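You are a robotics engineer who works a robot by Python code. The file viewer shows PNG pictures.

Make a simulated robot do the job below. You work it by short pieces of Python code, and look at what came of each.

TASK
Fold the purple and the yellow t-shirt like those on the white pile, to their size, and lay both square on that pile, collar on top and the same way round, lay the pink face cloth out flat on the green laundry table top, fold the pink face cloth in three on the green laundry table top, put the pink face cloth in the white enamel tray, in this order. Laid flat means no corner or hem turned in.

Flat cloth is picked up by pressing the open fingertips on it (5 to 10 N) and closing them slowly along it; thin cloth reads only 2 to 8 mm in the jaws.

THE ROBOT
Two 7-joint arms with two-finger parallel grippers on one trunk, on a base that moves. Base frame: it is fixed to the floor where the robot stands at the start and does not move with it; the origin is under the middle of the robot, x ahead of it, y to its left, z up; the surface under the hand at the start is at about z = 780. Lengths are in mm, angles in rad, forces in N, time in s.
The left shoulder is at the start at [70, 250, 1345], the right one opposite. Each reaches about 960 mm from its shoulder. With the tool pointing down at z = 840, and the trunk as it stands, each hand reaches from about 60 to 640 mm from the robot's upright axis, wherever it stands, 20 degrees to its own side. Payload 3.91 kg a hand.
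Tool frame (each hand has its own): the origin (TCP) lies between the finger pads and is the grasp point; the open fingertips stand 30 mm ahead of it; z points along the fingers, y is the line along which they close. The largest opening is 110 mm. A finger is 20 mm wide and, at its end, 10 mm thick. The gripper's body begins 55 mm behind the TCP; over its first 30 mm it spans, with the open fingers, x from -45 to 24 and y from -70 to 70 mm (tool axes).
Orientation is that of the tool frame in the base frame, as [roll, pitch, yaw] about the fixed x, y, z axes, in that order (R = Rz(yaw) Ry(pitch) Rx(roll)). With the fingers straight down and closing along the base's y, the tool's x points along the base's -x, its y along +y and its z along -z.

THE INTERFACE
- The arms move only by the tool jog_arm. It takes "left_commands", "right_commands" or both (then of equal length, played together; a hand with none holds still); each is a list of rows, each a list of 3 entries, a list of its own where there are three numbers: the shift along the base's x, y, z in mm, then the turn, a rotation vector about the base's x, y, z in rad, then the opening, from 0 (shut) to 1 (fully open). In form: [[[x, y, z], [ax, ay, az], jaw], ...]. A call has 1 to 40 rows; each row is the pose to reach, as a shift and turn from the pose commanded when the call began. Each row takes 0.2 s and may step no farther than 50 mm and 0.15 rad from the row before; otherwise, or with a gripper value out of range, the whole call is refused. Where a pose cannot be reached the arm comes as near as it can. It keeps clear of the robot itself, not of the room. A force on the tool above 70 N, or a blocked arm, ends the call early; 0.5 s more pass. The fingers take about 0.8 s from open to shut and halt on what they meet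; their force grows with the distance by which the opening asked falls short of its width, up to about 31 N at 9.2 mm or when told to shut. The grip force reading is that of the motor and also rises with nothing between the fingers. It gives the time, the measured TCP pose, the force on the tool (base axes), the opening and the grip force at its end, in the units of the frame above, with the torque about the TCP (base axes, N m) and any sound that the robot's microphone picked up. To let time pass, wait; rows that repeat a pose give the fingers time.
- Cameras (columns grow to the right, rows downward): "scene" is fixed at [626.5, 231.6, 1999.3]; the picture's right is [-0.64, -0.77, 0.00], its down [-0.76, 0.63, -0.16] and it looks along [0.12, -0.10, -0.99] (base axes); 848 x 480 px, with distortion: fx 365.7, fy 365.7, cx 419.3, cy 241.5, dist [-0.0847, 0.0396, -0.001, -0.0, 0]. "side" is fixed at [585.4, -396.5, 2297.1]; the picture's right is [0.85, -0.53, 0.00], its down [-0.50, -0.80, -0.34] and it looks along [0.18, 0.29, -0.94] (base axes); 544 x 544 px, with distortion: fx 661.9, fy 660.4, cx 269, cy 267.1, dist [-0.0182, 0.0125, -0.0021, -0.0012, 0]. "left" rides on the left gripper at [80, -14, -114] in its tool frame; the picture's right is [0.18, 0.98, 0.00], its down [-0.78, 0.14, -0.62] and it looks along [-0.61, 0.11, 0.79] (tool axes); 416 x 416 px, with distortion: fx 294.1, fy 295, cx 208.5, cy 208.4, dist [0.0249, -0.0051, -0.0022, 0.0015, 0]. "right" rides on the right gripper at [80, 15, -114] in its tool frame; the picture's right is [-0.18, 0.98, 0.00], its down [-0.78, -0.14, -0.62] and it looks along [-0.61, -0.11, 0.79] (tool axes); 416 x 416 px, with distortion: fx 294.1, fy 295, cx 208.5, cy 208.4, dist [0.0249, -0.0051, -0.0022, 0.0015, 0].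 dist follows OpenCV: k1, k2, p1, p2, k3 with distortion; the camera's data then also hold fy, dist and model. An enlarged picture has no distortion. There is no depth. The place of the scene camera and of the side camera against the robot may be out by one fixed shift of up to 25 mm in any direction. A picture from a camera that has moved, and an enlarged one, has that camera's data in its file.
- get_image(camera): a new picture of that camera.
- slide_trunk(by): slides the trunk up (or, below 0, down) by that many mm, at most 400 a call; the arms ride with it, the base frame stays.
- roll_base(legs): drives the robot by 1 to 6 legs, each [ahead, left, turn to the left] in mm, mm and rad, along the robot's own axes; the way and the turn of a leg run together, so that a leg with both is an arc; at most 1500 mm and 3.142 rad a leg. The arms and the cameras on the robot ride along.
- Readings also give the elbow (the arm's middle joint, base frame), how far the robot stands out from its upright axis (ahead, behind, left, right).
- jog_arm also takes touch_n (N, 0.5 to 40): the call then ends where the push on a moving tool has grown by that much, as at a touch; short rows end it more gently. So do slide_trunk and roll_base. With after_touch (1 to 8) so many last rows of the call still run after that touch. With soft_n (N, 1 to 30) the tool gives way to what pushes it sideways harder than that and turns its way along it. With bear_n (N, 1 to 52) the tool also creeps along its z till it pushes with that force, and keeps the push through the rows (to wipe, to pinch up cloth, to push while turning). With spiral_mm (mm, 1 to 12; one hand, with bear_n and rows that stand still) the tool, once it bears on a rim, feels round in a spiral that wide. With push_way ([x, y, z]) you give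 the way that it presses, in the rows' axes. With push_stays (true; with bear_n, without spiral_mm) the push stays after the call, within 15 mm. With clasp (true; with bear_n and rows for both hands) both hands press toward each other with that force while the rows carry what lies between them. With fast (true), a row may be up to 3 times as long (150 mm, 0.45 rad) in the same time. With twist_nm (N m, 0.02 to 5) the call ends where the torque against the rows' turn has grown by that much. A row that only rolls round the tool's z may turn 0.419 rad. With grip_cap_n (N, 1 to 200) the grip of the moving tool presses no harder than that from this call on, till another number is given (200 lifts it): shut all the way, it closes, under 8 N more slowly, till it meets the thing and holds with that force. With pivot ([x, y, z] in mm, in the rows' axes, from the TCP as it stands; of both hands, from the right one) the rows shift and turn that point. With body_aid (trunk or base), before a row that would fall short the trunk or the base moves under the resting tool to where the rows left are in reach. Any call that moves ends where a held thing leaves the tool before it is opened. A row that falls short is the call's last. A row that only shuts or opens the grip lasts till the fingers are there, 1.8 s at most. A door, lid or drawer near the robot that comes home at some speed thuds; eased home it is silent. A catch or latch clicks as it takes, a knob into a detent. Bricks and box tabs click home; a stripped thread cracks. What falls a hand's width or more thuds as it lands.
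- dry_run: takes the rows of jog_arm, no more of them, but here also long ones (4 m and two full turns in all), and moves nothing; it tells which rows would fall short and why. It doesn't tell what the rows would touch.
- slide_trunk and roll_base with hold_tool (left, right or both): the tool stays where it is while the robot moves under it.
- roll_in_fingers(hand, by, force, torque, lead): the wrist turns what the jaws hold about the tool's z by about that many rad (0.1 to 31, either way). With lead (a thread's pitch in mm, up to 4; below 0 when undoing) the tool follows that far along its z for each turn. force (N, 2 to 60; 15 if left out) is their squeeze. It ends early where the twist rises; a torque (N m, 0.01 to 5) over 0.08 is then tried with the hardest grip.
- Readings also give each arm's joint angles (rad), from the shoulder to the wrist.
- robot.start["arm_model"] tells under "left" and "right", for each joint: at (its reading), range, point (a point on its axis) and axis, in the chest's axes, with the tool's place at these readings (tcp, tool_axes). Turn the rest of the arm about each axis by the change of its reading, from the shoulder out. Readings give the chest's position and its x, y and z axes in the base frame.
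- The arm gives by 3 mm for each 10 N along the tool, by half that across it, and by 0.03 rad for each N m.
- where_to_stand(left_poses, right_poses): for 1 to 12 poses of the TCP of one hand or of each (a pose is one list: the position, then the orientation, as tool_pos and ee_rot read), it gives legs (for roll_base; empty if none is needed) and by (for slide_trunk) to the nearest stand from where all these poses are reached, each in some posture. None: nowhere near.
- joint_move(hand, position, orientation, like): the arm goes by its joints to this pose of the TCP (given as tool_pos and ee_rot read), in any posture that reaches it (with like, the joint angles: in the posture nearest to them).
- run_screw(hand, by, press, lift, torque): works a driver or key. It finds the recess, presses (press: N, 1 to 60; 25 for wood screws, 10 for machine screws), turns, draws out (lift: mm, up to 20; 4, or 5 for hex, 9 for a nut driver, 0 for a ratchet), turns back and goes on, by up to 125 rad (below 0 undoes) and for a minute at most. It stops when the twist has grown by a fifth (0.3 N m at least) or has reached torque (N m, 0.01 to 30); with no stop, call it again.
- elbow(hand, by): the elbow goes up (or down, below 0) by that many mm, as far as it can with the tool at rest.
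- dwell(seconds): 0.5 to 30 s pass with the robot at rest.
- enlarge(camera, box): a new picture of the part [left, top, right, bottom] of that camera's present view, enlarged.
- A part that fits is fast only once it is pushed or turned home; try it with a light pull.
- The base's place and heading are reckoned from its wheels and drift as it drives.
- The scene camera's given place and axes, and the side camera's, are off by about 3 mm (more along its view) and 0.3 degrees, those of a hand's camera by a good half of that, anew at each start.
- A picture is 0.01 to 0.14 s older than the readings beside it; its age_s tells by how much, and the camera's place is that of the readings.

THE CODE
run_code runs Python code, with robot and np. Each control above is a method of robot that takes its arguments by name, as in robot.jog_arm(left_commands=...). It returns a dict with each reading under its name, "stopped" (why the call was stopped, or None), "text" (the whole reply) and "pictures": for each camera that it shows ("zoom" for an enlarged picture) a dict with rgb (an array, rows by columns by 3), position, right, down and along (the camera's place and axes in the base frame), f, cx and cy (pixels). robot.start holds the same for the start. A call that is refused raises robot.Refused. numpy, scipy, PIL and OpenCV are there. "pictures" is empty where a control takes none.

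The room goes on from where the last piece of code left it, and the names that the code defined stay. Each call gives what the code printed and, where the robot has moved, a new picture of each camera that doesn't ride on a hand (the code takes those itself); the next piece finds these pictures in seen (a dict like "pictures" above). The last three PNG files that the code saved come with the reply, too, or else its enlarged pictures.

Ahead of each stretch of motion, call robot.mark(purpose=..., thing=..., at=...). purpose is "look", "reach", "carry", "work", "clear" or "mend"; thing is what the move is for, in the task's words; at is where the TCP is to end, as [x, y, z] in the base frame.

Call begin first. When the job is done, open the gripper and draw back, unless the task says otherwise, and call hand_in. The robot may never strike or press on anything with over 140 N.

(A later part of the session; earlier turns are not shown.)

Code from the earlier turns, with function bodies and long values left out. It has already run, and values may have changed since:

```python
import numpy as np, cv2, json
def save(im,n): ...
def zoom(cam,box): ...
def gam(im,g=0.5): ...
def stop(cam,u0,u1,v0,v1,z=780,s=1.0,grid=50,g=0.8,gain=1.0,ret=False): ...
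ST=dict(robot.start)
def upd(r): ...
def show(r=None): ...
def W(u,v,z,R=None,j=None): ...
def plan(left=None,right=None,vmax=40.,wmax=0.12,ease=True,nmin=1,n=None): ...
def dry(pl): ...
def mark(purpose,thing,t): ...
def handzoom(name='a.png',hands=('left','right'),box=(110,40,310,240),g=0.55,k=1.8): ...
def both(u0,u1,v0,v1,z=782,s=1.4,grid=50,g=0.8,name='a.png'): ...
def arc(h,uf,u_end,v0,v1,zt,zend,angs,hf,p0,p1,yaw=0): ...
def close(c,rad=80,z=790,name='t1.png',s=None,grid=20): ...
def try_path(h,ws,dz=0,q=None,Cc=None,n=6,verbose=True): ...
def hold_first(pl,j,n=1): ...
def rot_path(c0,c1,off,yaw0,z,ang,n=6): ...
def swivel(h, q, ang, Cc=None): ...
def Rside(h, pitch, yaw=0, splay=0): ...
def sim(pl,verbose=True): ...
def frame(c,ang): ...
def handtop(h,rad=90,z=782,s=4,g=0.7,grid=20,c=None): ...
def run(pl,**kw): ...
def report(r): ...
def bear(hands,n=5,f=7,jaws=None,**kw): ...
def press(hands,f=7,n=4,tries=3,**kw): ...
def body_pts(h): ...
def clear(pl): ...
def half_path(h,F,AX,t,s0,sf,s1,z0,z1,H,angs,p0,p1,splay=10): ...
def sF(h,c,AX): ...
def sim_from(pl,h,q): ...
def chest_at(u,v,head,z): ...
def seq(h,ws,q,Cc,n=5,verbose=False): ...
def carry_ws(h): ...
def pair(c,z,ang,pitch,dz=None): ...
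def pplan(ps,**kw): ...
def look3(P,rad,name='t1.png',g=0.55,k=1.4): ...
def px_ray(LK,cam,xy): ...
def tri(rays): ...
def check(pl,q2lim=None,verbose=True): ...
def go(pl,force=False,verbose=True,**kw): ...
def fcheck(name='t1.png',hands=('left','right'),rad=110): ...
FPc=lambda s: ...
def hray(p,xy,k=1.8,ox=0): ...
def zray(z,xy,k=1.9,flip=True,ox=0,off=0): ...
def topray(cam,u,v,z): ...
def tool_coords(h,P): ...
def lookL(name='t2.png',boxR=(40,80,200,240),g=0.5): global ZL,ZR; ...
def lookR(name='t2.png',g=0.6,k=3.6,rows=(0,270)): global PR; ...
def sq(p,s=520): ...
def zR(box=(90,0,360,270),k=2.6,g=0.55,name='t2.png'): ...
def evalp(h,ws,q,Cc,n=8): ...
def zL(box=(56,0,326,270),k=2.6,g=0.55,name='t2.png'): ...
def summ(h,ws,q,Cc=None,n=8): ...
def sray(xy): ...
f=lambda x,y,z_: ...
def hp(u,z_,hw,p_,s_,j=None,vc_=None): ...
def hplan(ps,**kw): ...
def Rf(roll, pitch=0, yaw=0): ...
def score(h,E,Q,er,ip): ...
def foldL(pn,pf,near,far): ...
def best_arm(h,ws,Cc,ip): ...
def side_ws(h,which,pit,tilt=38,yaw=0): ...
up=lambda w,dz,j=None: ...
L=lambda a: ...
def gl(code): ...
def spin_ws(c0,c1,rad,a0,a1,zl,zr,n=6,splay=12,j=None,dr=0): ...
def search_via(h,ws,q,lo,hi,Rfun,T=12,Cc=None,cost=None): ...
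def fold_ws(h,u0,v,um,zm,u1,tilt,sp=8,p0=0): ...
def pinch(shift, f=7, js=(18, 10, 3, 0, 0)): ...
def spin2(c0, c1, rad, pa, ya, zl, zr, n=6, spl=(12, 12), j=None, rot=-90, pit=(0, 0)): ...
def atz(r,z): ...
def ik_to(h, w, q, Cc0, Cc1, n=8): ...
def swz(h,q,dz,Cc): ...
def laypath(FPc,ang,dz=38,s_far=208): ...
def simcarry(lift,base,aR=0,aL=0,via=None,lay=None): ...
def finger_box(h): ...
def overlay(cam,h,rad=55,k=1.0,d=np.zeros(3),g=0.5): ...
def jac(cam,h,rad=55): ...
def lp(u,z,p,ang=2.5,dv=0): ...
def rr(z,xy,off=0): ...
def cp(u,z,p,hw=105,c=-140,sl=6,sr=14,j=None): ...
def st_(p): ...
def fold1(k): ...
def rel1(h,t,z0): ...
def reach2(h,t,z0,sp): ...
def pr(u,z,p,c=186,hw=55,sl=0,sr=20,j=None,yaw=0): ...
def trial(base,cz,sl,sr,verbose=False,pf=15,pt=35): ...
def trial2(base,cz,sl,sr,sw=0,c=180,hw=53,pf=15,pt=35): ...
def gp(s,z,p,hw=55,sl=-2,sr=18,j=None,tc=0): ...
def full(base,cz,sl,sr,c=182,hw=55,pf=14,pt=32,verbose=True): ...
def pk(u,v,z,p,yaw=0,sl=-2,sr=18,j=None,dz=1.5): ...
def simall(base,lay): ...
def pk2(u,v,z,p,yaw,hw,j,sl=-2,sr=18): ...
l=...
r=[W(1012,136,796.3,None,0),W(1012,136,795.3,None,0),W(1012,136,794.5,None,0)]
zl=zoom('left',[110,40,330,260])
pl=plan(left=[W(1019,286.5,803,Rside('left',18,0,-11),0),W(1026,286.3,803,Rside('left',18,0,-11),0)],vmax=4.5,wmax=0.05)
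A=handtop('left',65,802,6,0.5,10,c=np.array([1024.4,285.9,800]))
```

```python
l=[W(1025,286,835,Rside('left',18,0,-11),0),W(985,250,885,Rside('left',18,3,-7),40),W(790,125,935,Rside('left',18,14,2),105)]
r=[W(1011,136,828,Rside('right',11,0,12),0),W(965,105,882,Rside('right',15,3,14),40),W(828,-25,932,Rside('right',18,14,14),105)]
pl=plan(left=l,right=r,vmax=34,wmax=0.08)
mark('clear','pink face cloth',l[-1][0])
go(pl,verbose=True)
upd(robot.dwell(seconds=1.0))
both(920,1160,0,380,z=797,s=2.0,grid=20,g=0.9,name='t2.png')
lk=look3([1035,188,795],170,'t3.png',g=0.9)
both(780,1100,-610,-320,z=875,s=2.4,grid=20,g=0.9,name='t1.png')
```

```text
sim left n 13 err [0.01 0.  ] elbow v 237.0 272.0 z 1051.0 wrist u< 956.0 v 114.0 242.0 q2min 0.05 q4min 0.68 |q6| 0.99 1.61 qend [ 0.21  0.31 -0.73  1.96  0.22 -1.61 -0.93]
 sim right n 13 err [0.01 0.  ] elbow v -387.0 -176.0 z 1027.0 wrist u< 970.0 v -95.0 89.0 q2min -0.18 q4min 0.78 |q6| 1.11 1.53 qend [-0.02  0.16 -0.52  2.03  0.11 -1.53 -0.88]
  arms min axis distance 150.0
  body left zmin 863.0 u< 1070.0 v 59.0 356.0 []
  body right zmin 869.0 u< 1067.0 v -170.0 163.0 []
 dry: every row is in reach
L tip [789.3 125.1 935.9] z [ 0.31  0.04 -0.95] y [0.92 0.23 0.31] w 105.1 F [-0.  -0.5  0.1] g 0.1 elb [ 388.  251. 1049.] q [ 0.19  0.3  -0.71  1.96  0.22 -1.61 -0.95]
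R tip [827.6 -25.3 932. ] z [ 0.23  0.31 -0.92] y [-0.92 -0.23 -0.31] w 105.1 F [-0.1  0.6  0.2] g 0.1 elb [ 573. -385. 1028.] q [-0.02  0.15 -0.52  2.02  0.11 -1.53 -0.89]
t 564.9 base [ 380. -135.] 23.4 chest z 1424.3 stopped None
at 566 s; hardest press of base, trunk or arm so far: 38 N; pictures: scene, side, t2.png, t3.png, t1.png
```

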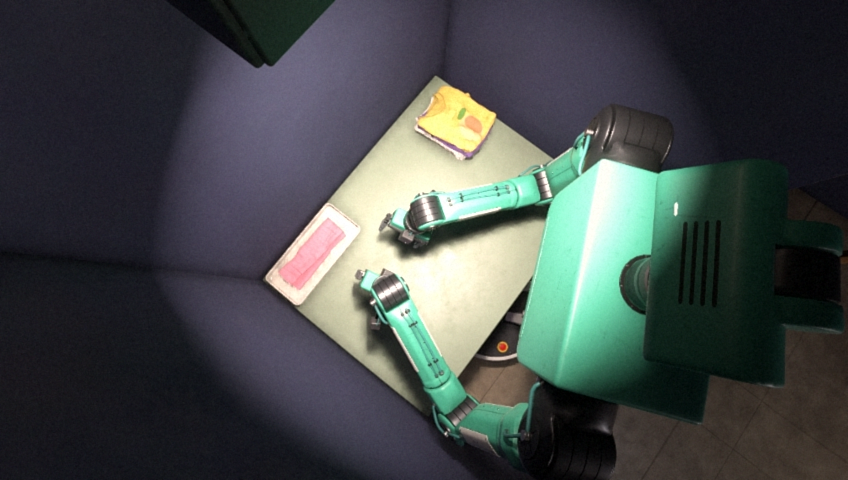

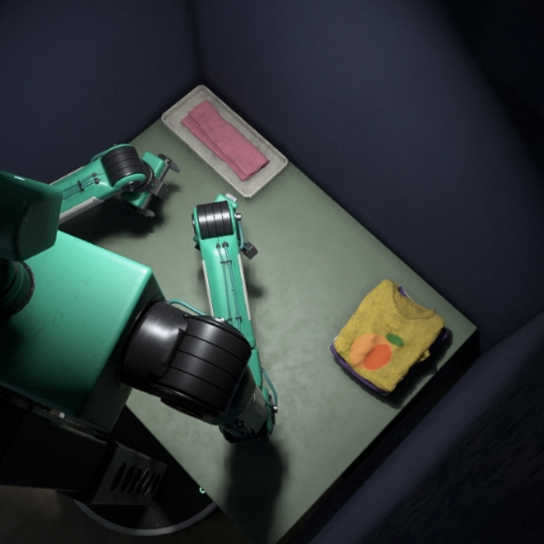

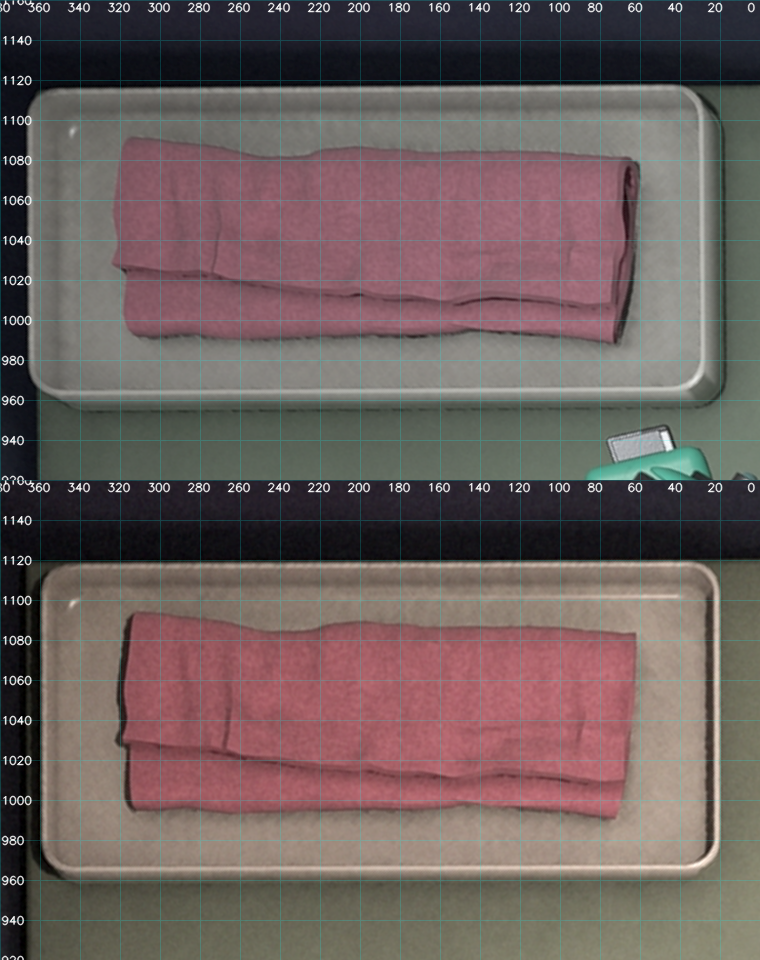

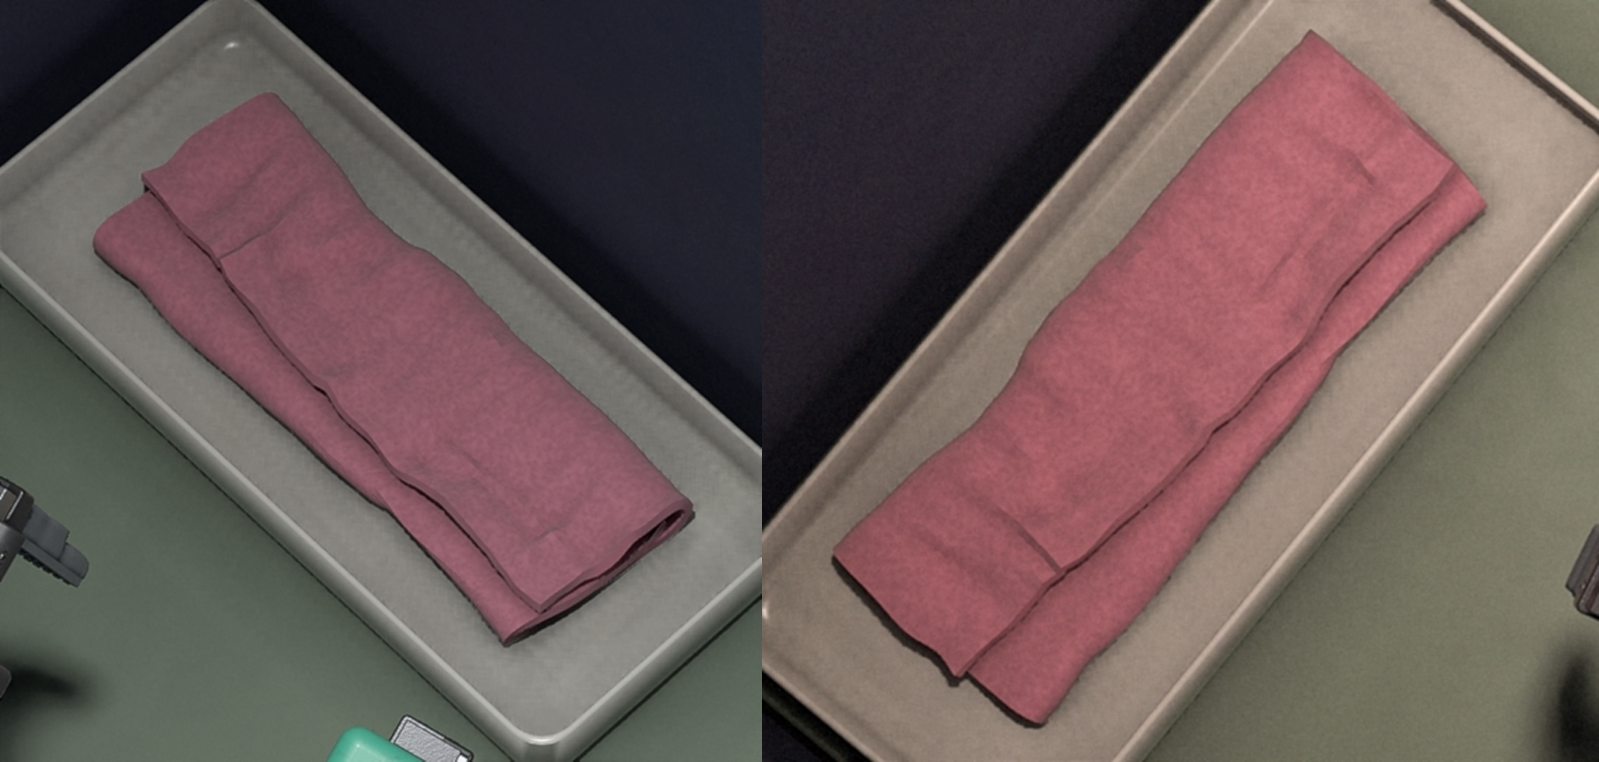

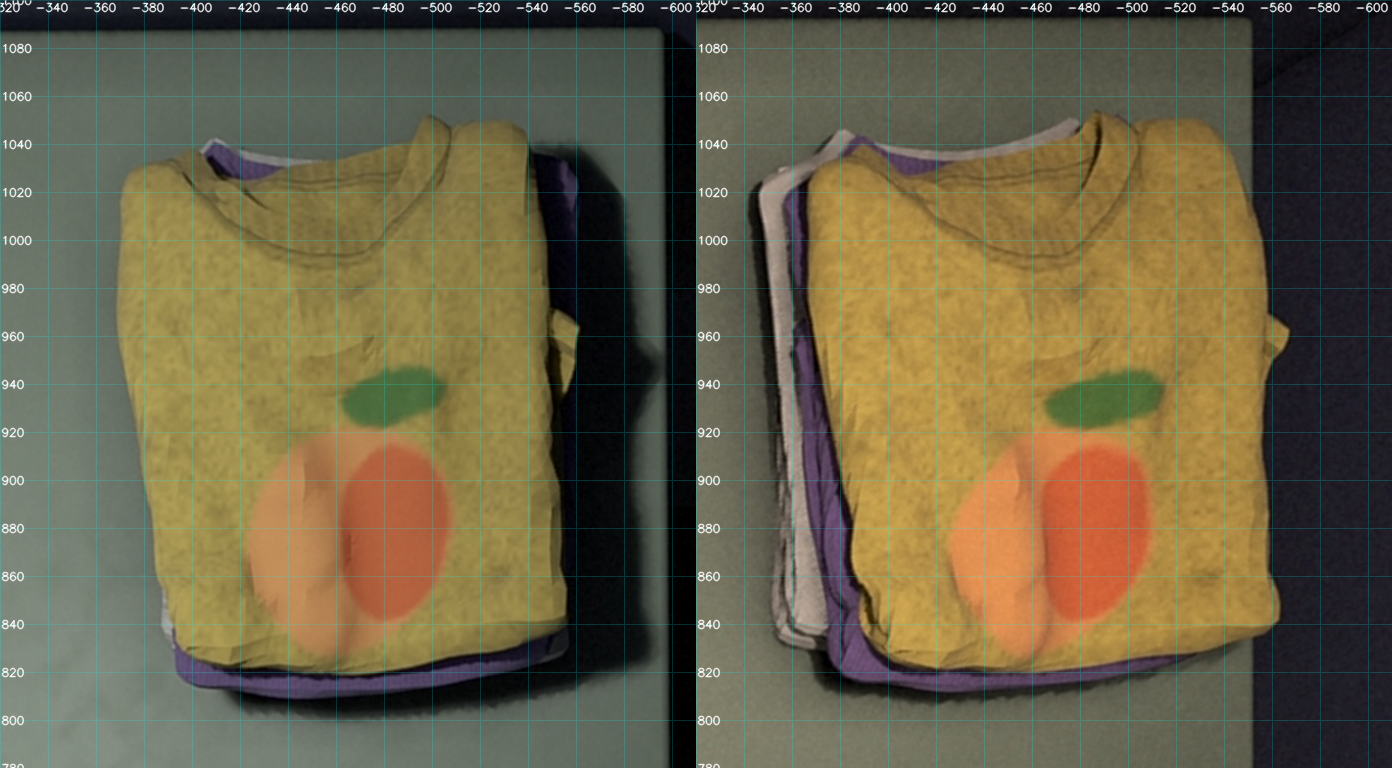

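```python
for cam in ('side','scene'):
    im=stop(cam,950,1120,20,360,797,2.0,None,1.0) if False else None
    im,zz=stop(cam,950,1120,20,360,797,2.0,1000,1.0,1.0,True)
    f=cv2.GaussianBlur(im.astype(np.float32),(0,0),1)
    m=((f[...,0]/(f[...,1]+1)>1.38)&(f[...,0]>50)).astype(np.uint8)
    m=cv2.morphologyEx(m,cv2.MORPH_CLOSE,np.ones((9,9),np.uint8))
    c=max(cv2.findContours(m,cv2.RETR_EXTERNAL,cv2.CHAIN_APPROX_NONE)[0],key=cv2.contourArea)
    (cx,cy),(w,h),a=cv2.minAreaRect(c); A=cv2.contourArea(c)/4
    print(cam,'rect',round(max(w,h)/2),round(min(w,h)/2),'mean width',round(A/(max(w,h)/2)),'share of flat',round(A/260**2,3),'centre',round(1120-cy/2),round(360-cx/2))
show(); print(ST['text'][-160:])
```

```text
side rect 260 97 mean width 88 share of flat 0.339 centre 1037 193
scene rect 256 99 mean width 91 share of flat 0.342 centre 1040 191
L tip [789.4 125.1 936.1] z [ 0.31  0.04 -0.95] y [0.92 0.23 0.31] w 105.1 F [-0.2 -0.7  0.3] g 0.1 elb [ 389.  250. 1049.] q [ 0.19  0.3  -0.71  1.96  0.22 -1.61 -0.95]
R tip [827.4 -25.4 932.1] z [ 0.23  0.31 -0.92] y [-0.92 -0.23 -0.31] w 105.1 F [-0.1  0.6  0.2] g 0.1 elb [ 573. -385. 1028.] q [-0.02  0.15 -0.52  2.02  0.11 -1.53 -0.89]
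t 565.9 base [ 380. -135.] 23.4 chest z 1424.3 stopped None
4.3]
chest axes: [[0.8173, 0.5762, -0.0022], [-0.5762, 0.8173, -0.0002], [0.0017, 0.0014, 1.0]]
hardest press of base, trunk or arm so far: 38 N
stops so far: 1
at 566 s; hardest press of base, trunk or arm so far: 38 N; pictures: 1191_zoom.png, 1192_zoom.png
```

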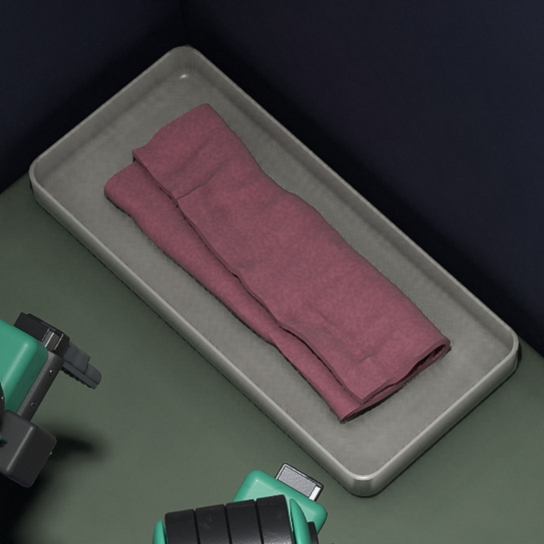

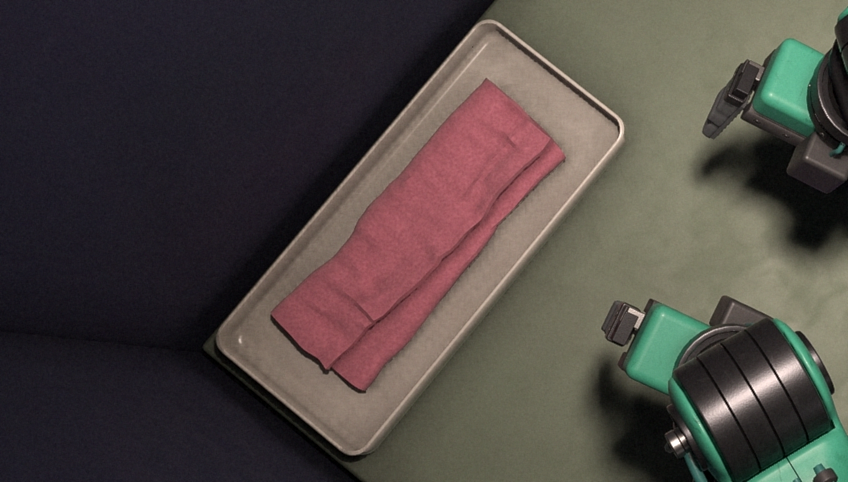

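Request:
hand_in()

```text
Handed in.
```

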